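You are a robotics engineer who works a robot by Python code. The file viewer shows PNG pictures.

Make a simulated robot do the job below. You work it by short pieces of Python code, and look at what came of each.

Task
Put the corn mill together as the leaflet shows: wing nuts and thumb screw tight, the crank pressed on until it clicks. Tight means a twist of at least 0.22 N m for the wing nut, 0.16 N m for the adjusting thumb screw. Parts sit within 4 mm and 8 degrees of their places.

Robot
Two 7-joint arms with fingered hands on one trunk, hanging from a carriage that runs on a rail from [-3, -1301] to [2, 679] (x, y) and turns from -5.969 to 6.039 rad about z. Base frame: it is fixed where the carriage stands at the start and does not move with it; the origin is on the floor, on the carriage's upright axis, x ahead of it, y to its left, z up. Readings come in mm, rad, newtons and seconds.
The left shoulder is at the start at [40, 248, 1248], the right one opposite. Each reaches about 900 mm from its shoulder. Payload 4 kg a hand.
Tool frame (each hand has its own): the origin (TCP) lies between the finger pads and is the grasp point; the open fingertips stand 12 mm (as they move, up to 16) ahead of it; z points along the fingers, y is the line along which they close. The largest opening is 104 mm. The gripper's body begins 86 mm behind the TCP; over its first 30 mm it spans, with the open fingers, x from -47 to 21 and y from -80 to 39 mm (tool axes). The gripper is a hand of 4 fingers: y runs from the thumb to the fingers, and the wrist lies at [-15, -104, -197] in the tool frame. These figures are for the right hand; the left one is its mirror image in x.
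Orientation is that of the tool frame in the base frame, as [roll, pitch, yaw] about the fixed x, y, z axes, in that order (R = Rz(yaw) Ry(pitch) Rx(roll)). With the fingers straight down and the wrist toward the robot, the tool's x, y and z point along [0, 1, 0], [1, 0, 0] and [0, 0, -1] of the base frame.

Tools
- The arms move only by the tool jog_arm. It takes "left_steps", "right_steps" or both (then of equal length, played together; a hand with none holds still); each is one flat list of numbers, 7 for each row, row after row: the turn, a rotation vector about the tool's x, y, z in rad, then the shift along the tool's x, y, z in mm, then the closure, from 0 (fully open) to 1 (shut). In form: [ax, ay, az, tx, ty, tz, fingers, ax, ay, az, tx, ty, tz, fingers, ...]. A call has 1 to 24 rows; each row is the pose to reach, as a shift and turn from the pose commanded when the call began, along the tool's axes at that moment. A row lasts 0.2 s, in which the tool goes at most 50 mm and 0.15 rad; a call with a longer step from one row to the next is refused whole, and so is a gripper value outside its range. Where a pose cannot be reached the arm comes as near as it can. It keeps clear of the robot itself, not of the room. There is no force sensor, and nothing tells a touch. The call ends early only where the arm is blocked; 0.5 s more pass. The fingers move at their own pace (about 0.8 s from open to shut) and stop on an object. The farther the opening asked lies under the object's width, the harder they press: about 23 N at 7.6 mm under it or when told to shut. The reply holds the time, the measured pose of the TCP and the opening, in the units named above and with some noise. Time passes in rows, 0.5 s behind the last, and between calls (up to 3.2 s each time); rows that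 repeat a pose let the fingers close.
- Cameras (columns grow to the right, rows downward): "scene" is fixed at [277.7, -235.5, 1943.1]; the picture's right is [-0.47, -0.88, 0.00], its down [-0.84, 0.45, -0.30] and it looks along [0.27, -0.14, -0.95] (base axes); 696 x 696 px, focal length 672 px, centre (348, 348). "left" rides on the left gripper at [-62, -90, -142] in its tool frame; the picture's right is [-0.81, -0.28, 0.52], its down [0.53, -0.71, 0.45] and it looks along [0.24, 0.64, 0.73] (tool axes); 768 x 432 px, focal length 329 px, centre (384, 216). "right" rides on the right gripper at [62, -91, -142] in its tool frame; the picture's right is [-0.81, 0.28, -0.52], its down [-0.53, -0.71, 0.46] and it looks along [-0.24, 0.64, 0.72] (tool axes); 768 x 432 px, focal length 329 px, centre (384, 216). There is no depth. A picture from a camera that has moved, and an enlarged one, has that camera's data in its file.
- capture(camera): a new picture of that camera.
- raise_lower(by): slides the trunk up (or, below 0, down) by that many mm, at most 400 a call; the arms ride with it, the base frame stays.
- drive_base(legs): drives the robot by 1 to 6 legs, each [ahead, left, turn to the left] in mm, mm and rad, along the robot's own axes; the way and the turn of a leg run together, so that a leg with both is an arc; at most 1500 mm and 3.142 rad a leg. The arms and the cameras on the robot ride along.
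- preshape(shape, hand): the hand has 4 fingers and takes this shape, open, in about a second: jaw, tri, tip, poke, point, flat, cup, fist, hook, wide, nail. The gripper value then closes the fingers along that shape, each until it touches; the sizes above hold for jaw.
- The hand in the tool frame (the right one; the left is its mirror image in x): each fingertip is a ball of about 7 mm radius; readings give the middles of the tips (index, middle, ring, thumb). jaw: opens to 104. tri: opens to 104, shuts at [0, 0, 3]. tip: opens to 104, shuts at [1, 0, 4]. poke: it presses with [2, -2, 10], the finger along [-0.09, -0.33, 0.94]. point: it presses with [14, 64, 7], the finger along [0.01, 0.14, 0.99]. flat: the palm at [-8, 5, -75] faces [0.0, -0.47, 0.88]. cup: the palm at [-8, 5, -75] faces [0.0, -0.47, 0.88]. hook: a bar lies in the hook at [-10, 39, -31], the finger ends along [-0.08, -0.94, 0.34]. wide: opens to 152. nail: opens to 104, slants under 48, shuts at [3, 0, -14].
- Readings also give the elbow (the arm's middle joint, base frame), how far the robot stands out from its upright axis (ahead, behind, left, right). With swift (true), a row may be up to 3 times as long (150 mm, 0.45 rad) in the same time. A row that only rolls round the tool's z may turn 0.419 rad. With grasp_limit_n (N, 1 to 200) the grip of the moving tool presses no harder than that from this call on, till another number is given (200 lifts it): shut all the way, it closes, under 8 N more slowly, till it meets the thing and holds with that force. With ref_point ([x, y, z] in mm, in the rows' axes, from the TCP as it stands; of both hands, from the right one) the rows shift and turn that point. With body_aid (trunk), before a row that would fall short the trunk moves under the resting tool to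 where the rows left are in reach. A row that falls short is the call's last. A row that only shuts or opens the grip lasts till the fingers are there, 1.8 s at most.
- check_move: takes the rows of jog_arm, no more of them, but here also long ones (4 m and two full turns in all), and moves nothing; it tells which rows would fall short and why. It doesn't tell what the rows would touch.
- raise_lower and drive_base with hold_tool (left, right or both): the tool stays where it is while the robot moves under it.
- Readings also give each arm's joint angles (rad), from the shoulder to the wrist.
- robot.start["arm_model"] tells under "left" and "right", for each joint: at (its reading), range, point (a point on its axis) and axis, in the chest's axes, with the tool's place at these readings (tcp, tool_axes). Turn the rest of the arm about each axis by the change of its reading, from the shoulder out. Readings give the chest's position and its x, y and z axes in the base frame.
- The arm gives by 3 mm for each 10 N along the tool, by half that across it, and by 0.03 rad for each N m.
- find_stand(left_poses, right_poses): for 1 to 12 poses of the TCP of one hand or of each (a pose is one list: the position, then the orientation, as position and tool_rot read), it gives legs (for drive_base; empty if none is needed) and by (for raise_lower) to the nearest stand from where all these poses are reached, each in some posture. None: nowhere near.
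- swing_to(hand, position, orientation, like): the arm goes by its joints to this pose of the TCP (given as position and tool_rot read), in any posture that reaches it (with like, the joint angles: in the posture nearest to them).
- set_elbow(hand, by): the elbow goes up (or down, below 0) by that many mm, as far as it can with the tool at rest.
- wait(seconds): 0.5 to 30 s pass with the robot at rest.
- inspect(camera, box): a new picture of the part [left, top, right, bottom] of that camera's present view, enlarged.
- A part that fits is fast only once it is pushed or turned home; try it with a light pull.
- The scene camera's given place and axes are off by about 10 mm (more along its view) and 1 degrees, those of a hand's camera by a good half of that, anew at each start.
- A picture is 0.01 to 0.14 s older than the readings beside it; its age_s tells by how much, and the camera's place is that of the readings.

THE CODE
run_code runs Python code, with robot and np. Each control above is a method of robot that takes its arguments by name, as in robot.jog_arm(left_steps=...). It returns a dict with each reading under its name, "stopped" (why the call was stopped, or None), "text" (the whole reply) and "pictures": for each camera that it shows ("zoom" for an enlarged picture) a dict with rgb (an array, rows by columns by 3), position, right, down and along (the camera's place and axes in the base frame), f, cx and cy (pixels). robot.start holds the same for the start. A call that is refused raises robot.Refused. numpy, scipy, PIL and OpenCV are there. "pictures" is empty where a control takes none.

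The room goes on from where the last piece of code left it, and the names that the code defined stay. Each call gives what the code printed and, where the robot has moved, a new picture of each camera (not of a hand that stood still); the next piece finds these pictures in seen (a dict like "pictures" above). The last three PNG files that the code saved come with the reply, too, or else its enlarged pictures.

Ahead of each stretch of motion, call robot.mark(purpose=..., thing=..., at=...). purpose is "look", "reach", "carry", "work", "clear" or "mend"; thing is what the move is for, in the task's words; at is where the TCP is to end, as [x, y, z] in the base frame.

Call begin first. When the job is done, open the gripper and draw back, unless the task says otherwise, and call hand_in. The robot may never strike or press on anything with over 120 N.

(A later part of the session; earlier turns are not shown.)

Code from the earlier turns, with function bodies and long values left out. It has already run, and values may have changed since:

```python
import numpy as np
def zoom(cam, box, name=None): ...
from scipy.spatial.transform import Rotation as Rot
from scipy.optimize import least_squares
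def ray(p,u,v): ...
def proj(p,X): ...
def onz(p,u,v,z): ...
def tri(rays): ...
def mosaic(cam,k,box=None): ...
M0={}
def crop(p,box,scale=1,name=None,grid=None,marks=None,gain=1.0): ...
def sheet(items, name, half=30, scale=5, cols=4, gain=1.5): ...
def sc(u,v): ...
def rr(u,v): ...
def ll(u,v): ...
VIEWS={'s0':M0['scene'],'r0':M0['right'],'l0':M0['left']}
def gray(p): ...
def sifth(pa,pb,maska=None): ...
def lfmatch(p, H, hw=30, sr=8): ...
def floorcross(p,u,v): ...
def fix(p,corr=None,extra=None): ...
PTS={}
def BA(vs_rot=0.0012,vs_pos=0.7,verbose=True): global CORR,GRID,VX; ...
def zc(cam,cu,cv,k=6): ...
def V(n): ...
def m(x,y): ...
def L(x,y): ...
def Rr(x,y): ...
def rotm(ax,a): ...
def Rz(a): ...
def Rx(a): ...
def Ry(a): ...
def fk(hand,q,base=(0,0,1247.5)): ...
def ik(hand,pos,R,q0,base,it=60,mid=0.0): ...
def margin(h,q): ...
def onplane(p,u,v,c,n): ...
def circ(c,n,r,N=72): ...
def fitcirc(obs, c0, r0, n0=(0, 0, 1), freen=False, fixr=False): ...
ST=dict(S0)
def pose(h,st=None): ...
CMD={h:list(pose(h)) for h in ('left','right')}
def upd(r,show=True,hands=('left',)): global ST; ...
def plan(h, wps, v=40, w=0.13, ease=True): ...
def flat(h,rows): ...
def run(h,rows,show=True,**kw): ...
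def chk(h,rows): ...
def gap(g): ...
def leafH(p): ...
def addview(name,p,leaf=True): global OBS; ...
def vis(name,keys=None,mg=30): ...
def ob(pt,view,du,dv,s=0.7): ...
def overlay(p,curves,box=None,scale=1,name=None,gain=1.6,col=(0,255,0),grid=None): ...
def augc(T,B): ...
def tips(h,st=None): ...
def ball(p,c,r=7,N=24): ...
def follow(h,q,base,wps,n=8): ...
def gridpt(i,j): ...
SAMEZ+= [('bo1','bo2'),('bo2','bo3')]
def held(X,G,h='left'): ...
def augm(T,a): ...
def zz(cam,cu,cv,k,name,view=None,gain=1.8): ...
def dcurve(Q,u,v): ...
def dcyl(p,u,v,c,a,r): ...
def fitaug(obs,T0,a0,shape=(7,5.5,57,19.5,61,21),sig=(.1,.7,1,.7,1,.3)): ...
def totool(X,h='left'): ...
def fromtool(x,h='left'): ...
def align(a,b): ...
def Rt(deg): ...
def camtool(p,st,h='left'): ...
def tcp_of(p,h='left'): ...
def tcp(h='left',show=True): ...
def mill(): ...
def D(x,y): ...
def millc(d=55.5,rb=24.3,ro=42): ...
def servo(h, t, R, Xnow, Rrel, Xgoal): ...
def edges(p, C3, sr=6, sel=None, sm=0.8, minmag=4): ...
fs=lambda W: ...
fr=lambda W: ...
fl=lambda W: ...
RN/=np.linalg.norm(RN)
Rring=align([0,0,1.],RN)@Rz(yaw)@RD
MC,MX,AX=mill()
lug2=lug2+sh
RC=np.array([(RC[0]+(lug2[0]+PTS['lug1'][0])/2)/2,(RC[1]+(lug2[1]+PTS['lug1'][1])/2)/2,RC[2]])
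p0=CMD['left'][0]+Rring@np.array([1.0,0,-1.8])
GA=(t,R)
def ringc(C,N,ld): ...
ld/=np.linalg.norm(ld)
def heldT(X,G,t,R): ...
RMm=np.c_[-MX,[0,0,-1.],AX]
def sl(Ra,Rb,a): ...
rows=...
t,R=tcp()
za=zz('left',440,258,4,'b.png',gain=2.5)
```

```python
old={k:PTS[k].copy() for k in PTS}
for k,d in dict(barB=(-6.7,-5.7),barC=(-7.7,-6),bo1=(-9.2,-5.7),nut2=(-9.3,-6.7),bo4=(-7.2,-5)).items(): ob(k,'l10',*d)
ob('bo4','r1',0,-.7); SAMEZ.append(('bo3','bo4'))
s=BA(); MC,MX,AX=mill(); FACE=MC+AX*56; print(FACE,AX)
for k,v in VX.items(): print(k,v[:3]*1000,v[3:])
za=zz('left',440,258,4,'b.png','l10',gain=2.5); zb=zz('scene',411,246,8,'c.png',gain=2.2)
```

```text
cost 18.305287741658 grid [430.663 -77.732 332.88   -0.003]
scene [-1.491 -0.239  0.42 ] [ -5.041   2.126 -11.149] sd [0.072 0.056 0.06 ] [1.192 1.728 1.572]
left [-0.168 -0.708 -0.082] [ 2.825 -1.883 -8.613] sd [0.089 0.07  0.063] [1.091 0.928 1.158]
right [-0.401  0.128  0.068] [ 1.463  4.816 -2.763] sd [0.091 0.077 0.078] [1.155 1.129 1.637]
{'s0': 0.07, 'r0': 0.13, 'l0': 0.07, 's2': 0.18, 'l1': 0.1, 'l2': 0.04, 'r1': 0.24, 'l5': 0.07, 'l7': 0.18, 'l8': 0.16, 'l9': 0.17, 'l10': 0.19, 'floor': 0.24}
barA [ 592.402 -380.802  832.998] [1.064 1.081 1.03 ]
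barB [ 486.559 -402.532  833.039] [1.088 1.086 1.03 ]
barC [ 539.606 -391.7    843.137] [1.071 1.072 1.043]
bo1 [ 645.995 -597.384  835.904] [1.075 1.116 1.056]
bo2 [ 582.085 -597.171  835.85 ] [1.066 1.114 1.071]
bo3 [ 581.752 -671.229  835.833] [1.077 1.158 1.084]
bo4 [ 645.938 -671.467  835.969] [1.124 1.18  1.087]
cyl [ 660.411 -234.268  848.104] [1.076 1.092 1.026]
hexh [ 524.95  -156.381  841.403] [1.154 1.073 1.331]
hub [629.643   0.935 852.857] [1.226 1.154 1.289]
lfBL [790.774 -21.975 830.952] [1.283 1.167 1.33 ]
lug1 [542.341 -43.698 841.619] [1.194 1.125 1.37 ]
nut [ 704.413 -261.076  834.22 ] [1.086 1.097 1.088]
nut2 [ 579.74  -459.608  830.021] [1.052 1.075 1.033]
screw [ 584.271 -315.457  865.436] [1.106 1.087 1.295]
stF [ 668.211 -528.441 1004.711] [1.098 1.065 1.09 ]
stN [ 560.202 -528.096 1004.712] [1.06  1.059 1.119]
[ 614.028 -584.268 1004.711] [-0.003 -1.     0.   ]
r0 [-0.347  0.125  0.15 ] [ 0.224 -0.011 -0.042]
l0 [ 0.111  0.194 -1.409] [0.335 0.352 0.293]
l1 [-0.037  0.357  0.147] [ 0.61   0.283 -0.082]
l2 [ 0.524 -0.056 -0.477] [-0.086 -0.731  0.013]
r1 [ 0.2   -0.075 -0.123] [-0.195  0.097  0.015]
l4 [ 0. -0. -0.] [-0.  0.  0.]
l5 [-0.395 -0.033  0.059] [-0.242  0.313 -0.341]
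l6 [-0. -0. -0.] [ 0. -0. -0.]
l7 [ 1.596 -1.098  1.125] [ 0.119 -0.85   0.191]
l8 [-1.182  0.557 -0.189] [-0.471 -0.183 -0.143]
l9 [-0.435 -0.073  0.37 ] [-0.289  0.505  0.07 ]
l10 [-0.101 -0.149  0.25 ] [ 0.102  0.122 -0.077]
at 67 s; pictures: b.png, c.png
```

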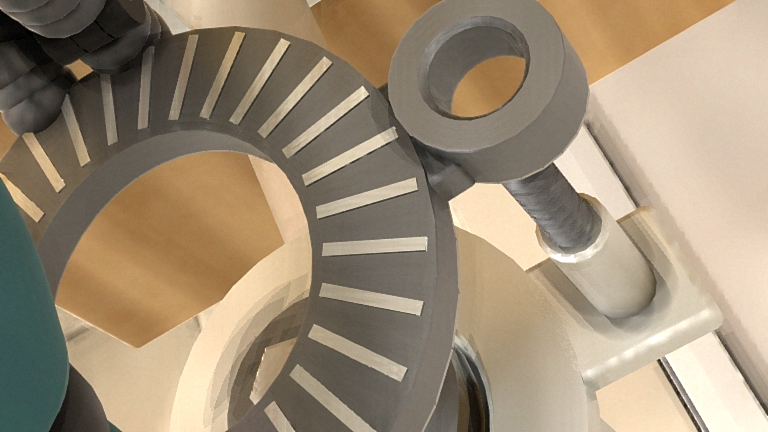

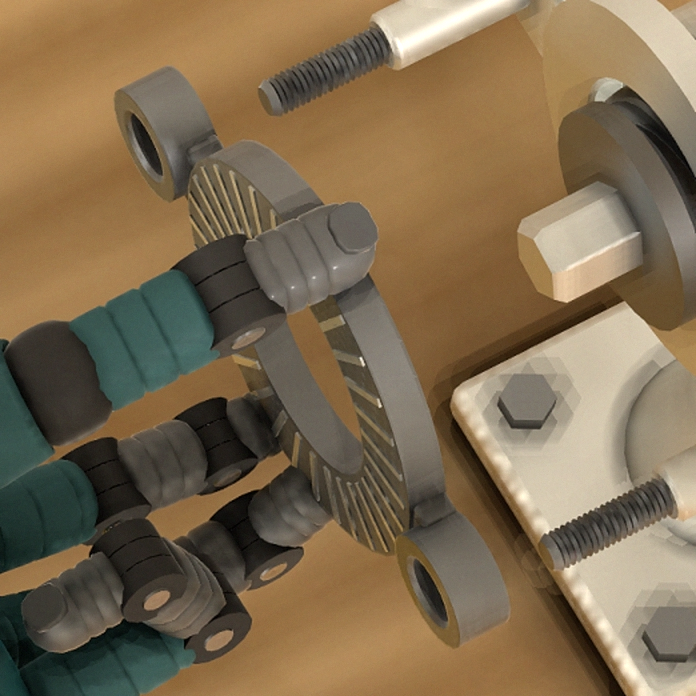

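```python
def bc(c,r,N=72):  # circle about the body's z
    t=np.linspace(0,2*np.pi,N,endpoint=False); return np.c_[c[0]+r*np.cos(t),c[1]+r*np.sin(t),np.full(N,float(c[2]))]
def fitbody(model,obs,t0,R0,sh0=(),shs=(),prior=(30,30,30,.5,.5,.5),sig=1.0,verbose=True):
    # model(shape)-> dict name -> closed curve (N,3) or point (3,) or ('line',a,b) in body axes
    sh0=np.array(sh0,float)
    def f(x):
        t=t0+x[:3]; R=R0@Rot.from_rotvec(x[3:6]).as_matrix(); M=model(x[6:]); out=[]
        for p,k,W in obs:
            g=M[k]
            if isinstance(g,tuple) and g[0]=='line':
                A,B=proj(p,np.array(g[1:])@R.T+t); d=(B-A)/np.linalg.norm(B-A); out+=[(u-A[0])*d[1]-(v-A[1])*d[0] for u,v in W]
            elif isinstance(g,tuple) and g[0]=='cyl':
                out+=[dcyl(p,u,v,R@np.array(g[1],float)+t,R[:,2],g[2]) for u,v in W]
            elif np.ndim(g)==1:
                for w in W: out+=list(proj(p,R@g+t)[0]-w)
            else:
                Q=proj(p,g@R.T+t); out+=[dcurve(Q,u,v) for u,v in W]
        return np.r_[np.array(out)/sig,x[:6]/np.array(prior),(x[6:]-sh0)/np.array(shs)]
    s=least_squares(f,np.r_[np.zeros(6),sh0],loss='soft_l1',f_scale=1.5,x_scale=np.r_[1,1,1,.02,.02,.02,np.ones(len(sh0))]); x=s.x
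    t=t0+x[:3]; R=R0@Rot.from_rotvec(x[3:6]).as_matrix(); sd=np.sqrt(np.diag(np.linalg.inv(s.jac.T@s.jac)))
    if verbose: print('t',t,'rot vs R0 (deg)',np.degrees(x[3:6]),'shape',x[6:],'rms',round(float(np.sqrt((s.fun**2).mean())),2),'sd',sd[:3],np.degrees(sd[3:6]))
    return t,R,x[6:]
def curves(model,sh,t,R,step=5):
    out=[]
    for k,g in model(sh).items():
        if isinstance(g,tuple):
            if g[0]=='line': out.append(np.linspace(g[1],g[2],25)@R.T+t)
        elif np.ndim(g)==1: out.append((R@g+t)[None])
        else: out.append((g@R.T+t)[::step])
    return out
def ringm(s):
    lz,lr,lh,th,lb=s; N=360
    return dict(o=bc((0,0,0),42,N),i=bc((0,0,0),24.5,N),ob=bc((0,0,th),42,N),ib=bc((0,0,th),24.5,N),
      F=bc((-54,0,lz),lr,N),Fh=bc((-54,0,lz),lh,N),N=bc((54,0,lz),lr,N),Nh=bc((54,0,lz),lh,N),Fb=bc((-54,0,lb),lr,N),Nb=bc((54,0,lb),lr,N))
o=[(za,'F',[(388,90),(397,45),(540,5),(562,45),(555,90),(510,135),(460,152),(410,135)]),(za,'Fh',[(418,75),(440,33),(490,15),(525,35),(528,70),(500,108),(460,121),(428,108)]),
(za,'o',[(160,38),(240,26),(320,47),(385,100),(425,170),(438,260),(424,350),(385,425)]),(za,'i',[(40,238),(100,160),(190,122),(260,140),(302,200),(314,270),(295,350),(260,400)]),
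(za,'Fb',[(588,90),(575,135),(535,173),(490,183)]),(za,'ob',[(455,230),(458,300),(440,390)]),(za,'ib',[(60,290),(120,190),(220,151),(270,163)]),
(zb,'F',[(116,95),(135,97),(160,125),(176,170),(172,200),(150,185),(125,145)]),(zb,'N',[(397,545),(408,535),(435,562),(456,605),(458,645),(438,635),(410,595)]),
(zb,'o',[(205,162),(240,180),(350,325),(385,395),(408,470),(411,520),(190,200),(330,510),(380,550)]),(zb,'ob',[(262,144),(300,175),(385,300),(420,380),(443,470)]),(zb,'Nb',[(470,520),(500,565),(510,605)]),(zb,'Fb',[(180,70),(205,105)])]
t,R=tcp()
rt,rR,rsh=fitbody(ringm,o,t,RMm,(-1.7,11.5,7.5,7.5,9.5),(1,1,1,1,1))
MC,MX,AX=mill(); RMm=np.c_[-MX,[0,0,-1.],AX]
print('lugs',[(rt+rR@np.array([s_*54,0,4])-FACE)@RMm for s_ in(-1,1)], 'in tool',(rt-t)@R)
overlay(za,curves(ringm,rsh,rt,rR),box=[0,0,768,432],scale=1.3,name='a.png',gain=2.3); _=overlay(zb,curves(ringm,rsh,rt,rR),box=[0,0,696,696],scale=1.4,name='b.png',gain=2)
```

```text
tcp [ 616.204 -503.927 1006.821] dev [ 0.204  2.073 -1.179] rotdev [0.001 0.002 0.004]
t [ 617.498 -507.099 1005.259] rot vs R0 (deg) [-0.001 -0.458 -2.228] shape [-2.898 11.991  7.736  7.653  7.862] rms 2.2 sd [0.039 0.121 0.108] [0.145 0.076 0.132]
lugs [array([-57.213,   1.552, -73.593]), array([ 50.703,  -2.646, -72.767])] in tool [-1.298  1.556  3.173]
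a.png box [0, 0, 768, 432] scale 1.3
b.png box [0, 0, 696, 696] scale 1.4
at 67 s; pictures: a.png, b.png
```

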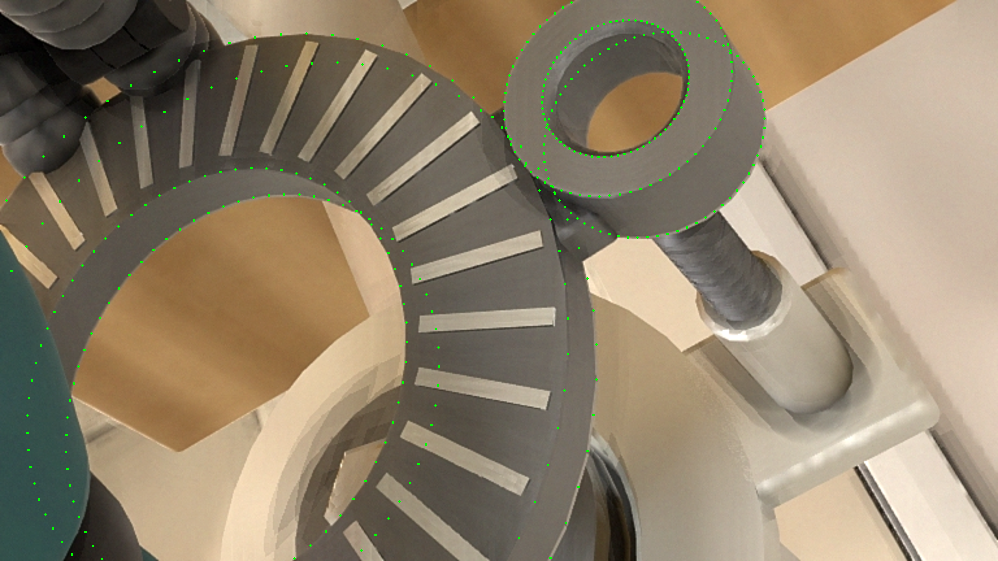

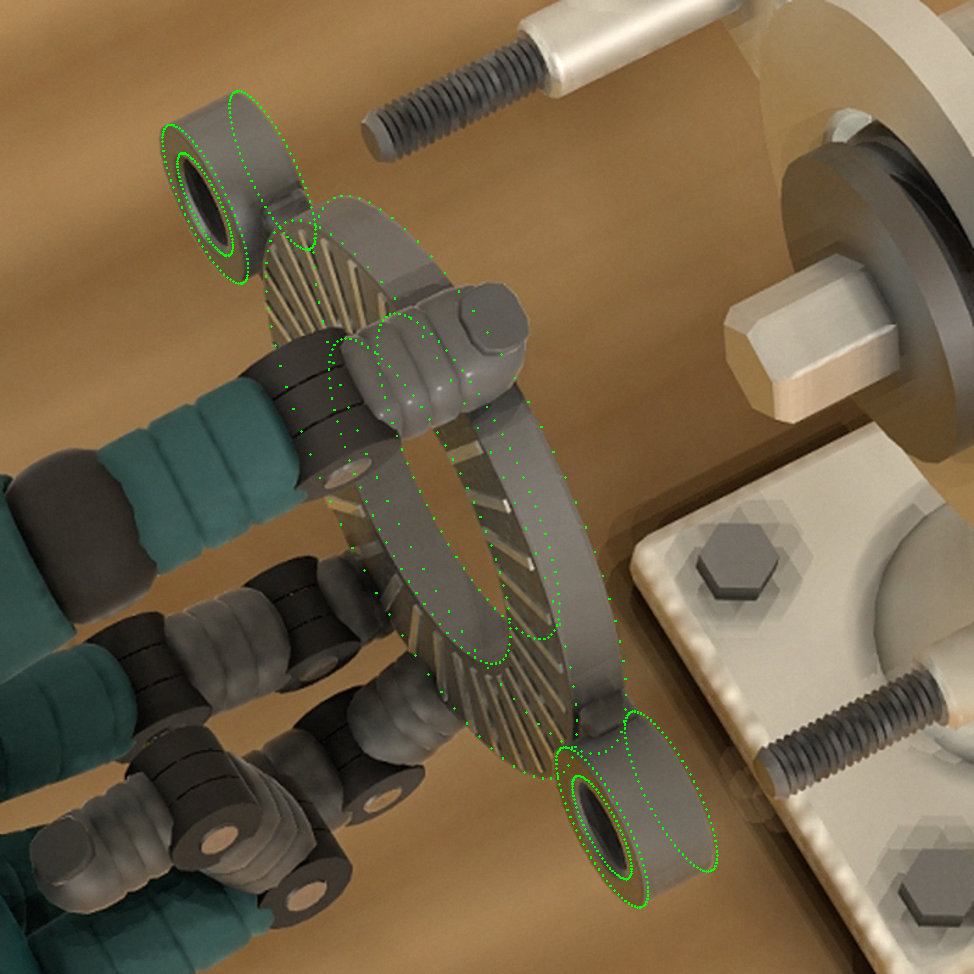

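```python
def place(h,t,R,bt,bR,gt,gR):
    Rr_=gR@bR.T; return servo(h,t,R,bt,Rr_,gt)
INH=(R.T@(rt-t),R.T@rR)
pA,RA=place('left',t,R,rt,rR,FACE-AX*68,RMm); pB,_=place('left',t,R,rt,rR,FACE-AX*42,RMm)
robot.mark(purpose='carry',thing='ring burr',at=[613,-573,1006])
r=run('left',[(CMD['left'][0]*.4+pA*.6,sl(CMD['left'][1],RA,.7),1),(pA,RA,1)]+[(pA+(pB-pA)*k,RA,1) for k in (.25,.6,.88,1)]); t,R=tcp()
def nowbody(t,R): return t+R@INH[0],R@INH[1]
def rel(bt,bR): print('body vs mill',(bt-FACE)@RMm,np.degrees(Rot.from_matrix(RMm.T@bR).as_rotvec()))
rt,rR=nowbody(t,R); rel(rt,rR)
za=fix(zc('left',455,245,4)); zb=fix(zc('scene',428,238,8))
def studc(): return [circ(FACE+s_*54*MX-AX*d,AX,r_,30) for s_ in(-1,1) for d,r_ in((29,6),(55,4),(0,6))]
overlay(za,curves(ringm,rsh,rt,rR)+studc(),box=[0,0,768,432],scale=1.3,name='a.png',gain=2.3); _=overlay(zb,curves(ringm,rsh,rt,rR)+studc(),box=[0,0,696,696],scale=1.4,name='b.png',gain=2)
```

```text
t 68.9 stopped None
left [ 612.3 -540.3 1006.8] dev [-0.328  0.859 -0.601] rotdev [0.004 0.001 0.009] gap 87.2 
 q [0.934, 0.86, -1.075, 1.635, 1.717, -0.798, 2.386] elbow [399.2, -49.6, 1121.0] 
 tips [[-7.6, 44.9, 5.9], [8.7, 43.9, 3.9], [24.7, -4.2, -65.2], [0.0, -46.0, 3.2]]
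base [1.5, -399.9, -0.397] [-1.7, -399.4, 1245.7]
tcp [ 613.734 -540.548 1007.095] dev [ 1.106  0.611 -0.306] rotdev [0.005 0.002 0.009]
body vs mill [ -0.923  -0.859 -40.555] [-0.261 -0.288  0.023]
a.png box [0, 0, 768, 432] scale 1.3
b.png box [0, 0, 696, 696] scale 1.4
at 69 s; pictures: scene, left, a.png, b.png
```

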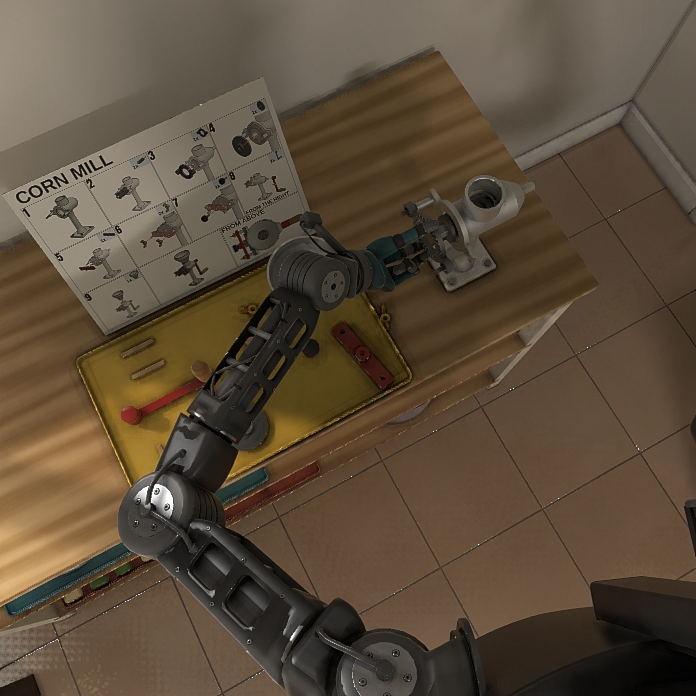

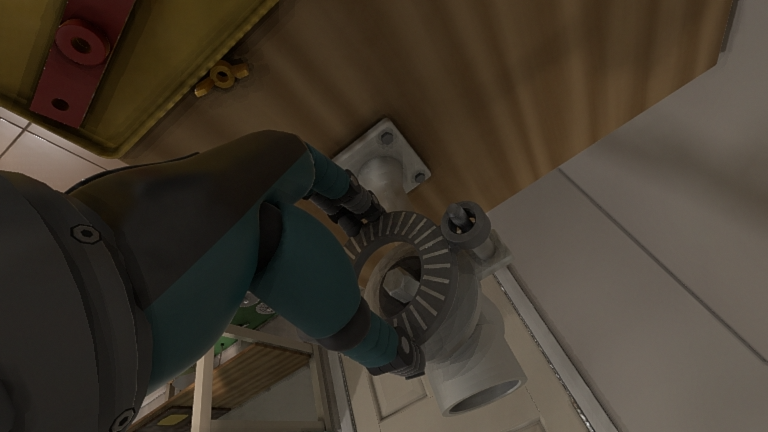

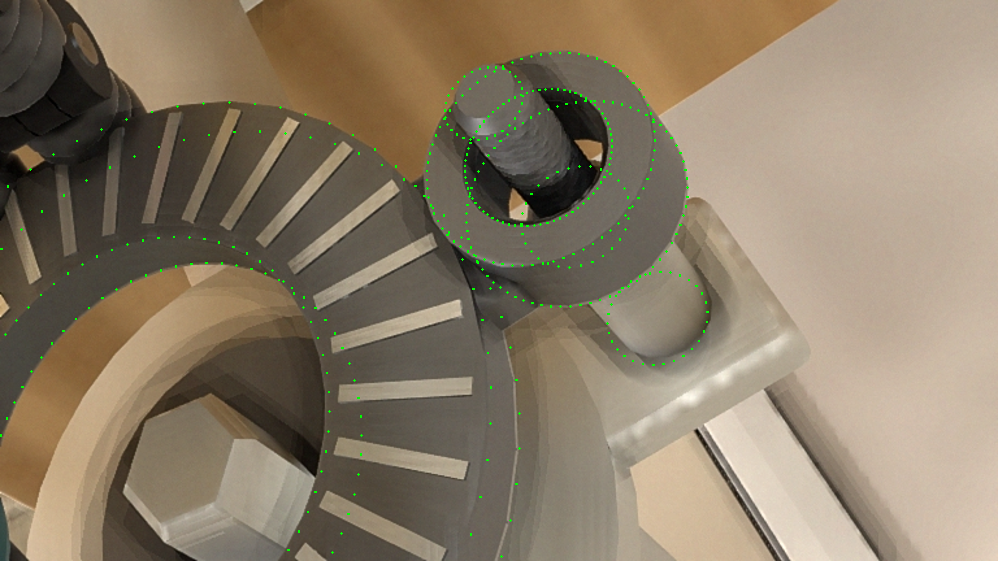

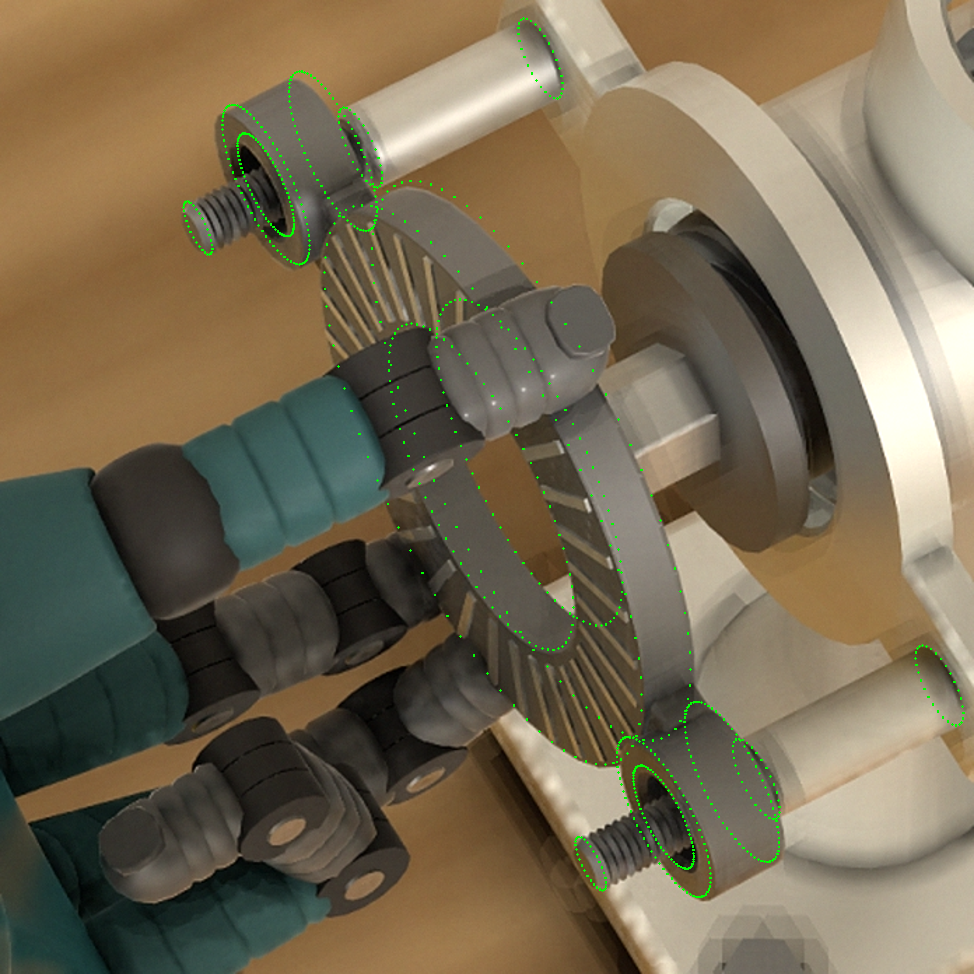

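```python
p0=CMD['left'][0]+RMm@np.array([.6,.8,0]); R0=CMD['left'][1]
robot.mark(purpose='work',thing='ring burr',at=[613,-574,1006])
r=run('left',[(p0+AX*d,R0,1) for d in (2,6,12,19,26,31,34.5)]); t,R=tcp()
rt,rR=nowbody(t,R); rel(rt,rR)
za=fix(zc('left',440,265,3)); zb=fix(zc('scene',445,230,8))
overlay(za,curves(ringm,rsh,FACE-AX*8,RMm),box=[0,0,768,432],scale=1.3,name='a.png',gain=2.3); _=overlay(zb,curves(ringm,rsh,FACE-AX*8,RMm),box=[0,0,696,696],scale=1.4,name='b.png',gain=2)
```

```text
t 70.8 stopped None
left [ 612.1 -570.  1004.3] dev [ 0.182  5.657 -2.301] rotdev [ 0.011 -0.     0.005] gap 86.4 
 q [0.965, 0.778, -1.098, 1.587, 1.658, -0.799, 2.438] elbow [406.1, -75.8, 1113.3] 
 tips [[-9.3, 44.9, 5.4], [9.1, 42.8, 3.6], [24.7, -4.2, -65.2], [2.1, -45.8, 4.2]]
base [1.5, -399.9, -0.397] [-1.5, -399.7, 1245.7]
tcp [ 612.852 -570.117 1005.288] dev [ 0.934  5.539 -1.312] rotdev [ 0.012 -0.     0.007]
body vs mill [ -0.136   0.966 -10.991] [-0.656 -0.21   0.152]
a.png box [0, 0, 768, 432] scale 1.3
b.png box [0, 0, 696, 696] scale 1.4
at 71 s; pictures: scene, left, a.png, b.png
```

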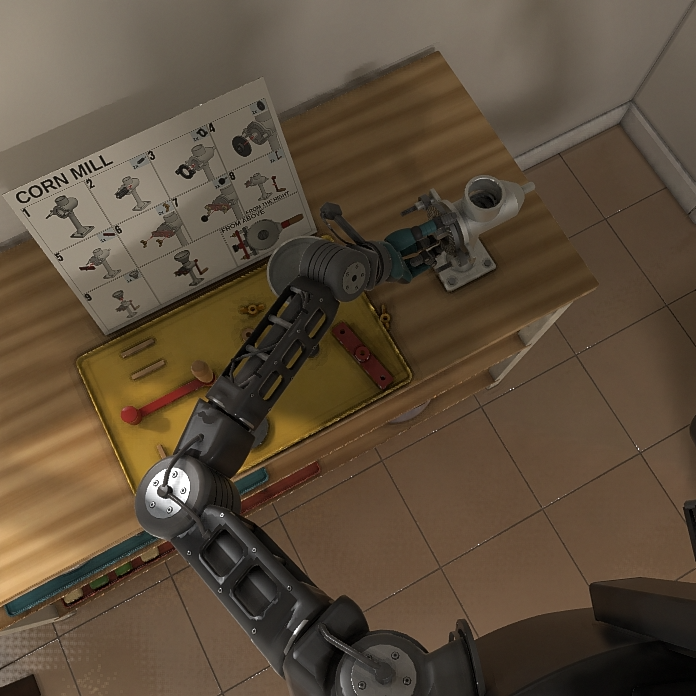

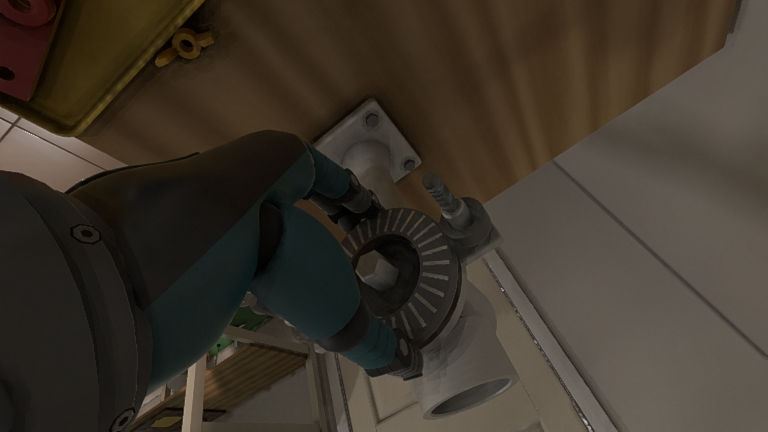

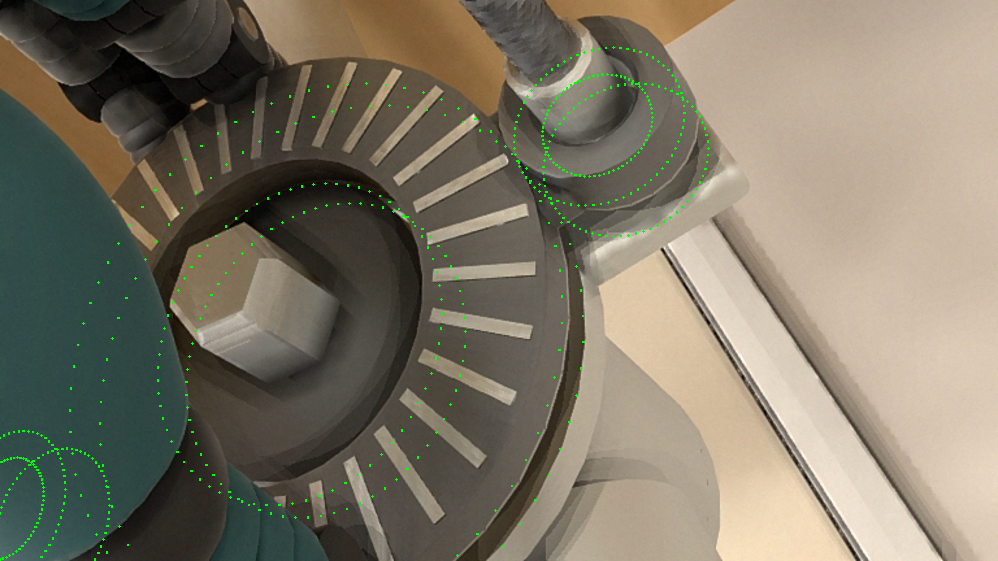

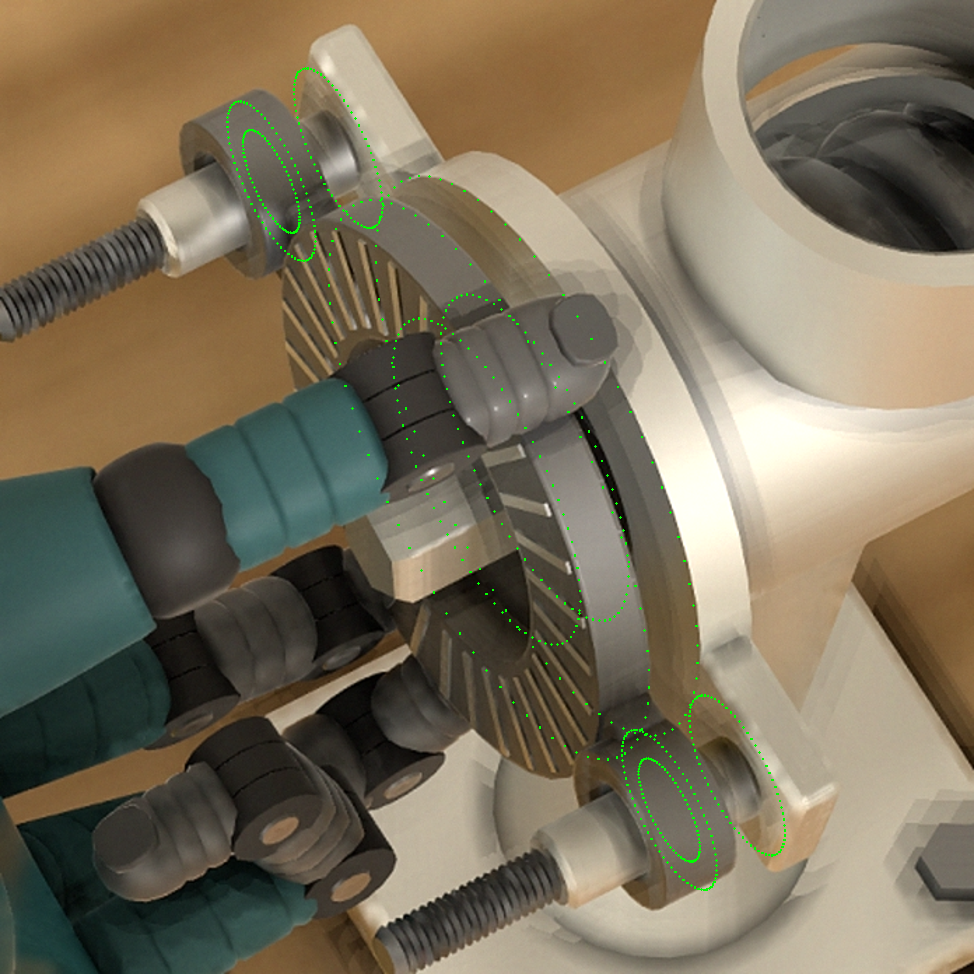

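```python
addview('l11',mosaic('left',3,[0,0,512,288]),leaf=False)
sheet(vis('l11',['bo1','bo4','barB','barC','nut2','stF'],mg=15),'a.png',half=50,scale=3)
za=zz('left',405,258,4,'b.png',gain=3); zb=zz('scene',441,232,10,'c.png',gain=2.2)
```

```text
at 71 s; pictures: a.png, b.png, c.png
```

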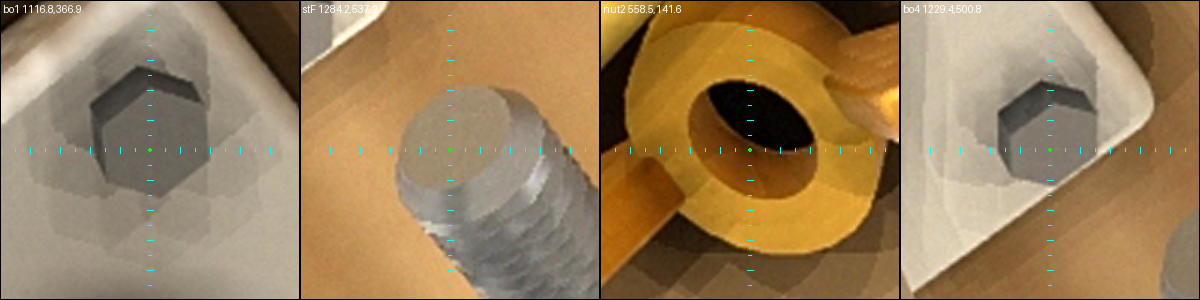

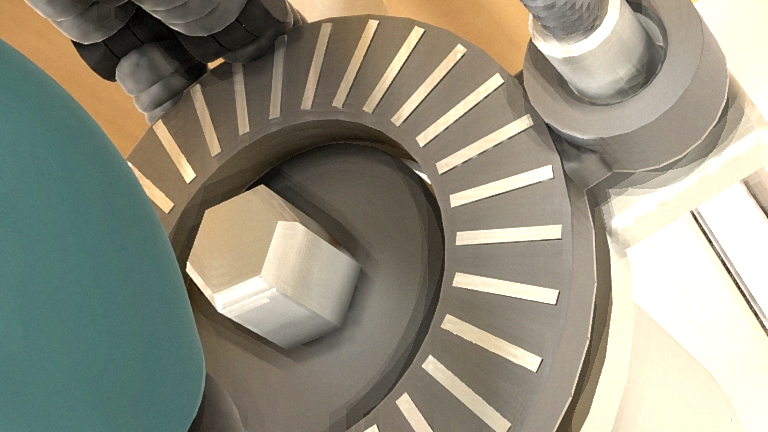

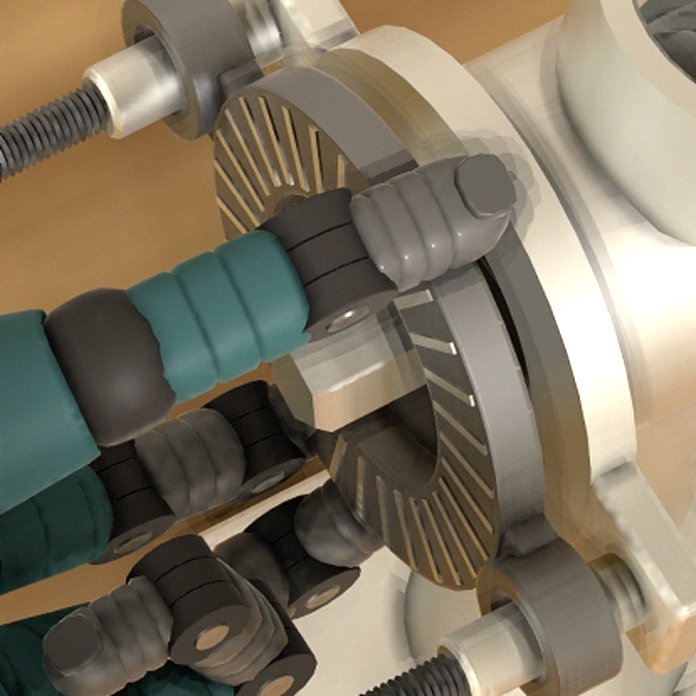

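```python
for k,d in dict(bo1=(1.8,-2.7),stF=(1.3,-4),nut2=(1,-3.7),bo4=(1.1,-2.3)).items(): ob(k,'l11',*d)
s=BA(verbose=False); MC,MX,AX=mill(); FACE=MC+AX*56; RMm=np.c_[-MX,[0,0,-1.],AX]; print(FACE,VX['l11'])
za=zz('left',405,258,4,'b.png','l11',gain=3); zb=zz('scene',441,232,10,'c.png',gain=2.2)
o=[(za,'o',[(150,127),(230,55),(350,16),(450,32),(520,85),(565,180),(570,290),(545,380)]),(za,'i',[(172,230),(230,155),(320,120),(400,140),(438,200),(440,290),(410,370),(360,425)]),
(za,'F',[(523,75),(535,115),(580,137),(640,128),(690,80),(700,30)]),
(zb,'o',[(216,150),(235,100),(335,150),(440,300),(485,410),(500,500),(490,570),(460,590),(400,555)]),(zb,'ob',[(310,68),(370,115),(490,290),(530,400),(545,500)]),(zb,'N',[(478,580),(495,570),(530,610),(545,670)]),(zb,'F',[(123,20),(160,125),(195,138)])]
rt,rR,_=fitbody(ringm,o,FACE-AX*16,RMm,(-3,12,7.7,8,8),(.1,.1,.1,.1,.1)); rel(rt,rR)
def hexm(s):
    d={f'c{k}':np.array([s[0]*np.cos(k*np.pi/3),s[0]*np.sin(k*np.pi/3),0]) for k in range(6)}
    d['collar']=bc((0,0,s[1]),s[2],360); return d
H0=FACE-AX*26; Rh0=RMm@Rz(np.radians(30))
print(np.round(proj(za,np.array([hexm([7,18,22.3])[f'c{k}'] for k in range(6)])@Rh0.T+H0)))
print(np.round(proj(zb,np.array([hexm([7,18,22.3])[f'c{k}'] for k in range(6)])@Rh0.T+H0)))
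overlay(za,curves(ringm,(-3,12,7.7,8,8),rt,rR),box=[0,0,768,432],scale=1.3,name='a.png',gain=3); _=overlay(zb,curves(ringm,(-3,12,7.7,8,8),rt,rR),box=[0,0,696,696],scale=1.4,name='b.png',gain=2)
```

```text
[ 614.029 -584.058 1004.781] [-0.    -0.    -0.    -0.125  0.289  0.114]
t [ 614.479 -568.783 1004.908] rot vs R0 (deg) [-0.001  0.046  0.293] shape [-3.265 11.884  7.7    7.745  8.   ] rms 2.55 sd [0.047 0.121 0.129] [0.151 0.109 0.151]
body vs mill [ -0.406  -0.127 -15.276] [-0.001  0.046  0.293]
[[201. 255.]
 [229. 212.]
 [271. 208.]
 [285. 249.]
 [256. 295.]
 [213. 297.]]
[[313. 417.]
 [290. 395.]
 [273. 353.]
 [278. 333.]
 [301. 355.]
 [319. 397.]]
a.png box [0, 0, 768, 432] scale 1.3
b.png box [0, 0, 696, 696] scale 1.4
at 71 s; pictures: c.png, a.png, b.png
```

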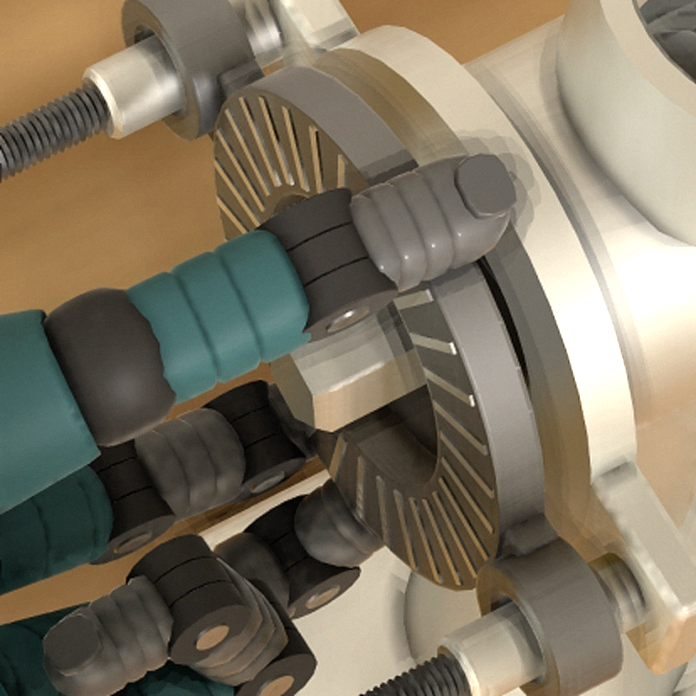

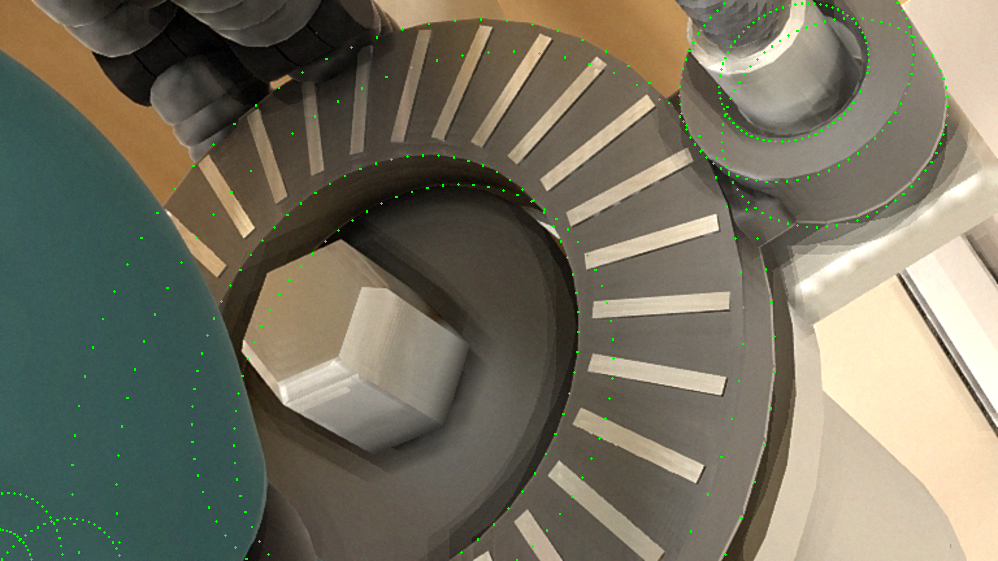

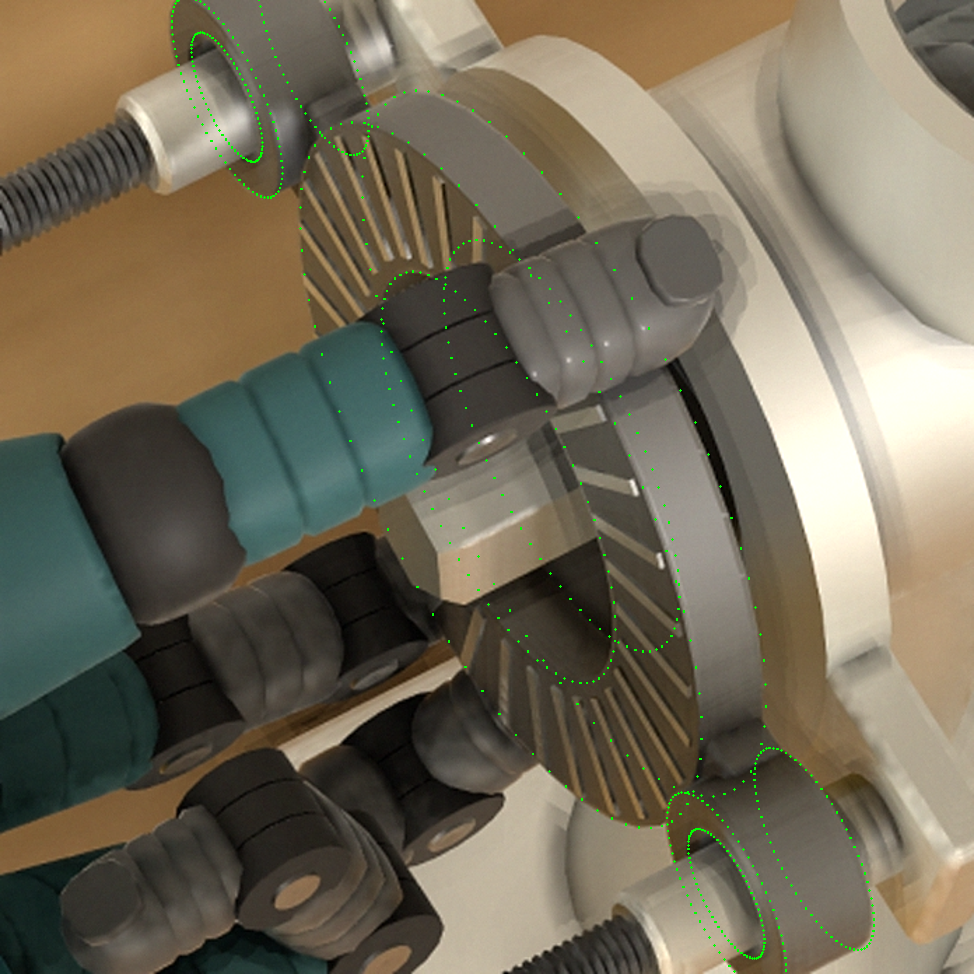

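```python
t,R=tcp(); INH=(R.T@(rt-t),R.T@rR); print(INH[0])
p0=CMD['left'][0].copy(); R0=CMD['left'][1]
dn=np.array([0,0,-3.2])
robot.mark(purpose='work',thing='ring burr',at=[613,-576,1003])
r=run('left',[(p0-AX*6,R0,1),(p0-AX*6+dn,R0,1),(p0-AX*3+dn,R0,1),(p0+dn*.9,R0,1),(p0+AX*1.5+dn*.8,R0,1)]); t,R=tcp()
rt,rR=nowbody(t,R); rel(rt,rR)
za=fix(zc('left',440,265,3)); zb=fix(zc('scene',445,230,8))
overlay(za,curves(ringm,rsh,FACE-AX*8,RMm),box=[0,0,768,432],scale=1.3,name='a.png',gain=2.3); _=overlay(zb,curves(ringm,rsh,FACE-AX*8,RMm),box=[0,0,696,696],scale=1.4,name='b.png',gain=2)
```

```text
tcp [ 612.852 -570.117 1005.288] dev [ 0.934  5.539 -1.312] rotdev [ 0.012 -0.     0.007]
[-1.605  0.46  -1.336]
t 72.1 stopped None
left [ 611.6 -571.2 1003.7] dev [-0.313  5.957 -0.341] rotdev [ 0.01  -0.002  0.004] gap 85.9 
 q [0.962, 0.775, -1.096, 1.587, 1.655, -0.796, 2.436] elbow [409.6, -77.2, 1115.8] 
 tips [[-7.9, 43.6, 5.7], [8.3, 41.7, 3.7], [24.7, -4.2, -65.2], [1.6, -46.4, 3.9]]
base [1.5, -399.8, -0.397] [-1.5, -399.6, 1245.7]
tcp [ 612.142 -571.214 1004.752] dev [0.229 5.943 0.712] rotdev [ 0.011 -0.003  0.005]
body vs mill [  0.297   0.408 -14.173] [0.078 0.176 0.42 ]
a.png box [0, 0, 768, 432] scale 1.3
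b.png box [0, 0, 696, 696] scale 1.4
at 72 s; pictures: scene, a.png, b.png
```

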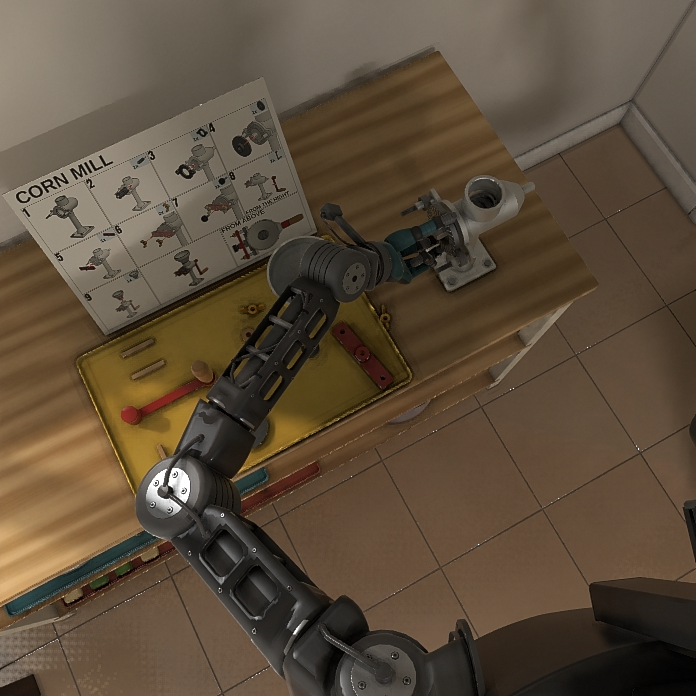

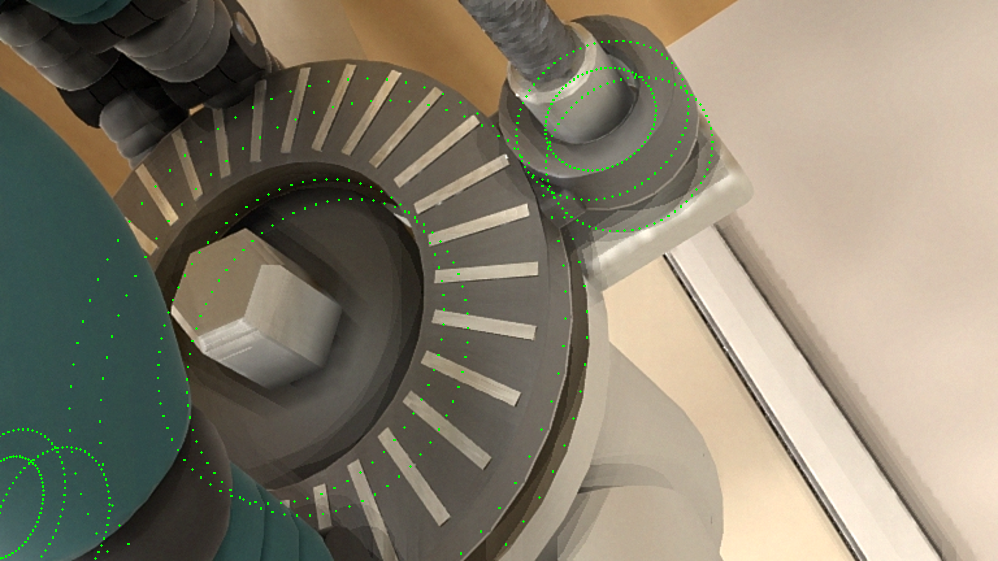

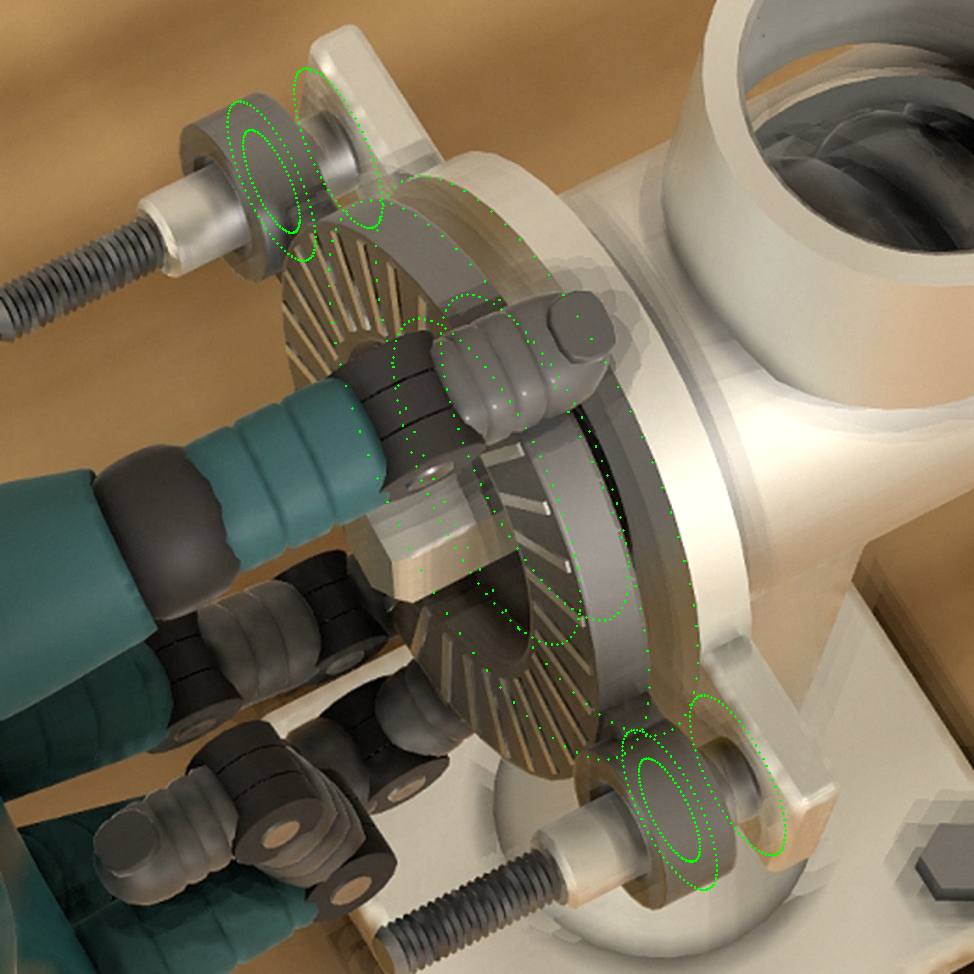

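```python
za=zz('left',385,258,6,'a.png',gain=3)
crop(M0['scene'],[680,170,1140,520],2.2,'b.png',gain=1.5)
zl=zz('left',455,222,8,'c.png',gain=3)
```

```text
at 72 s; pictures: a.png, b.png, c.png
```

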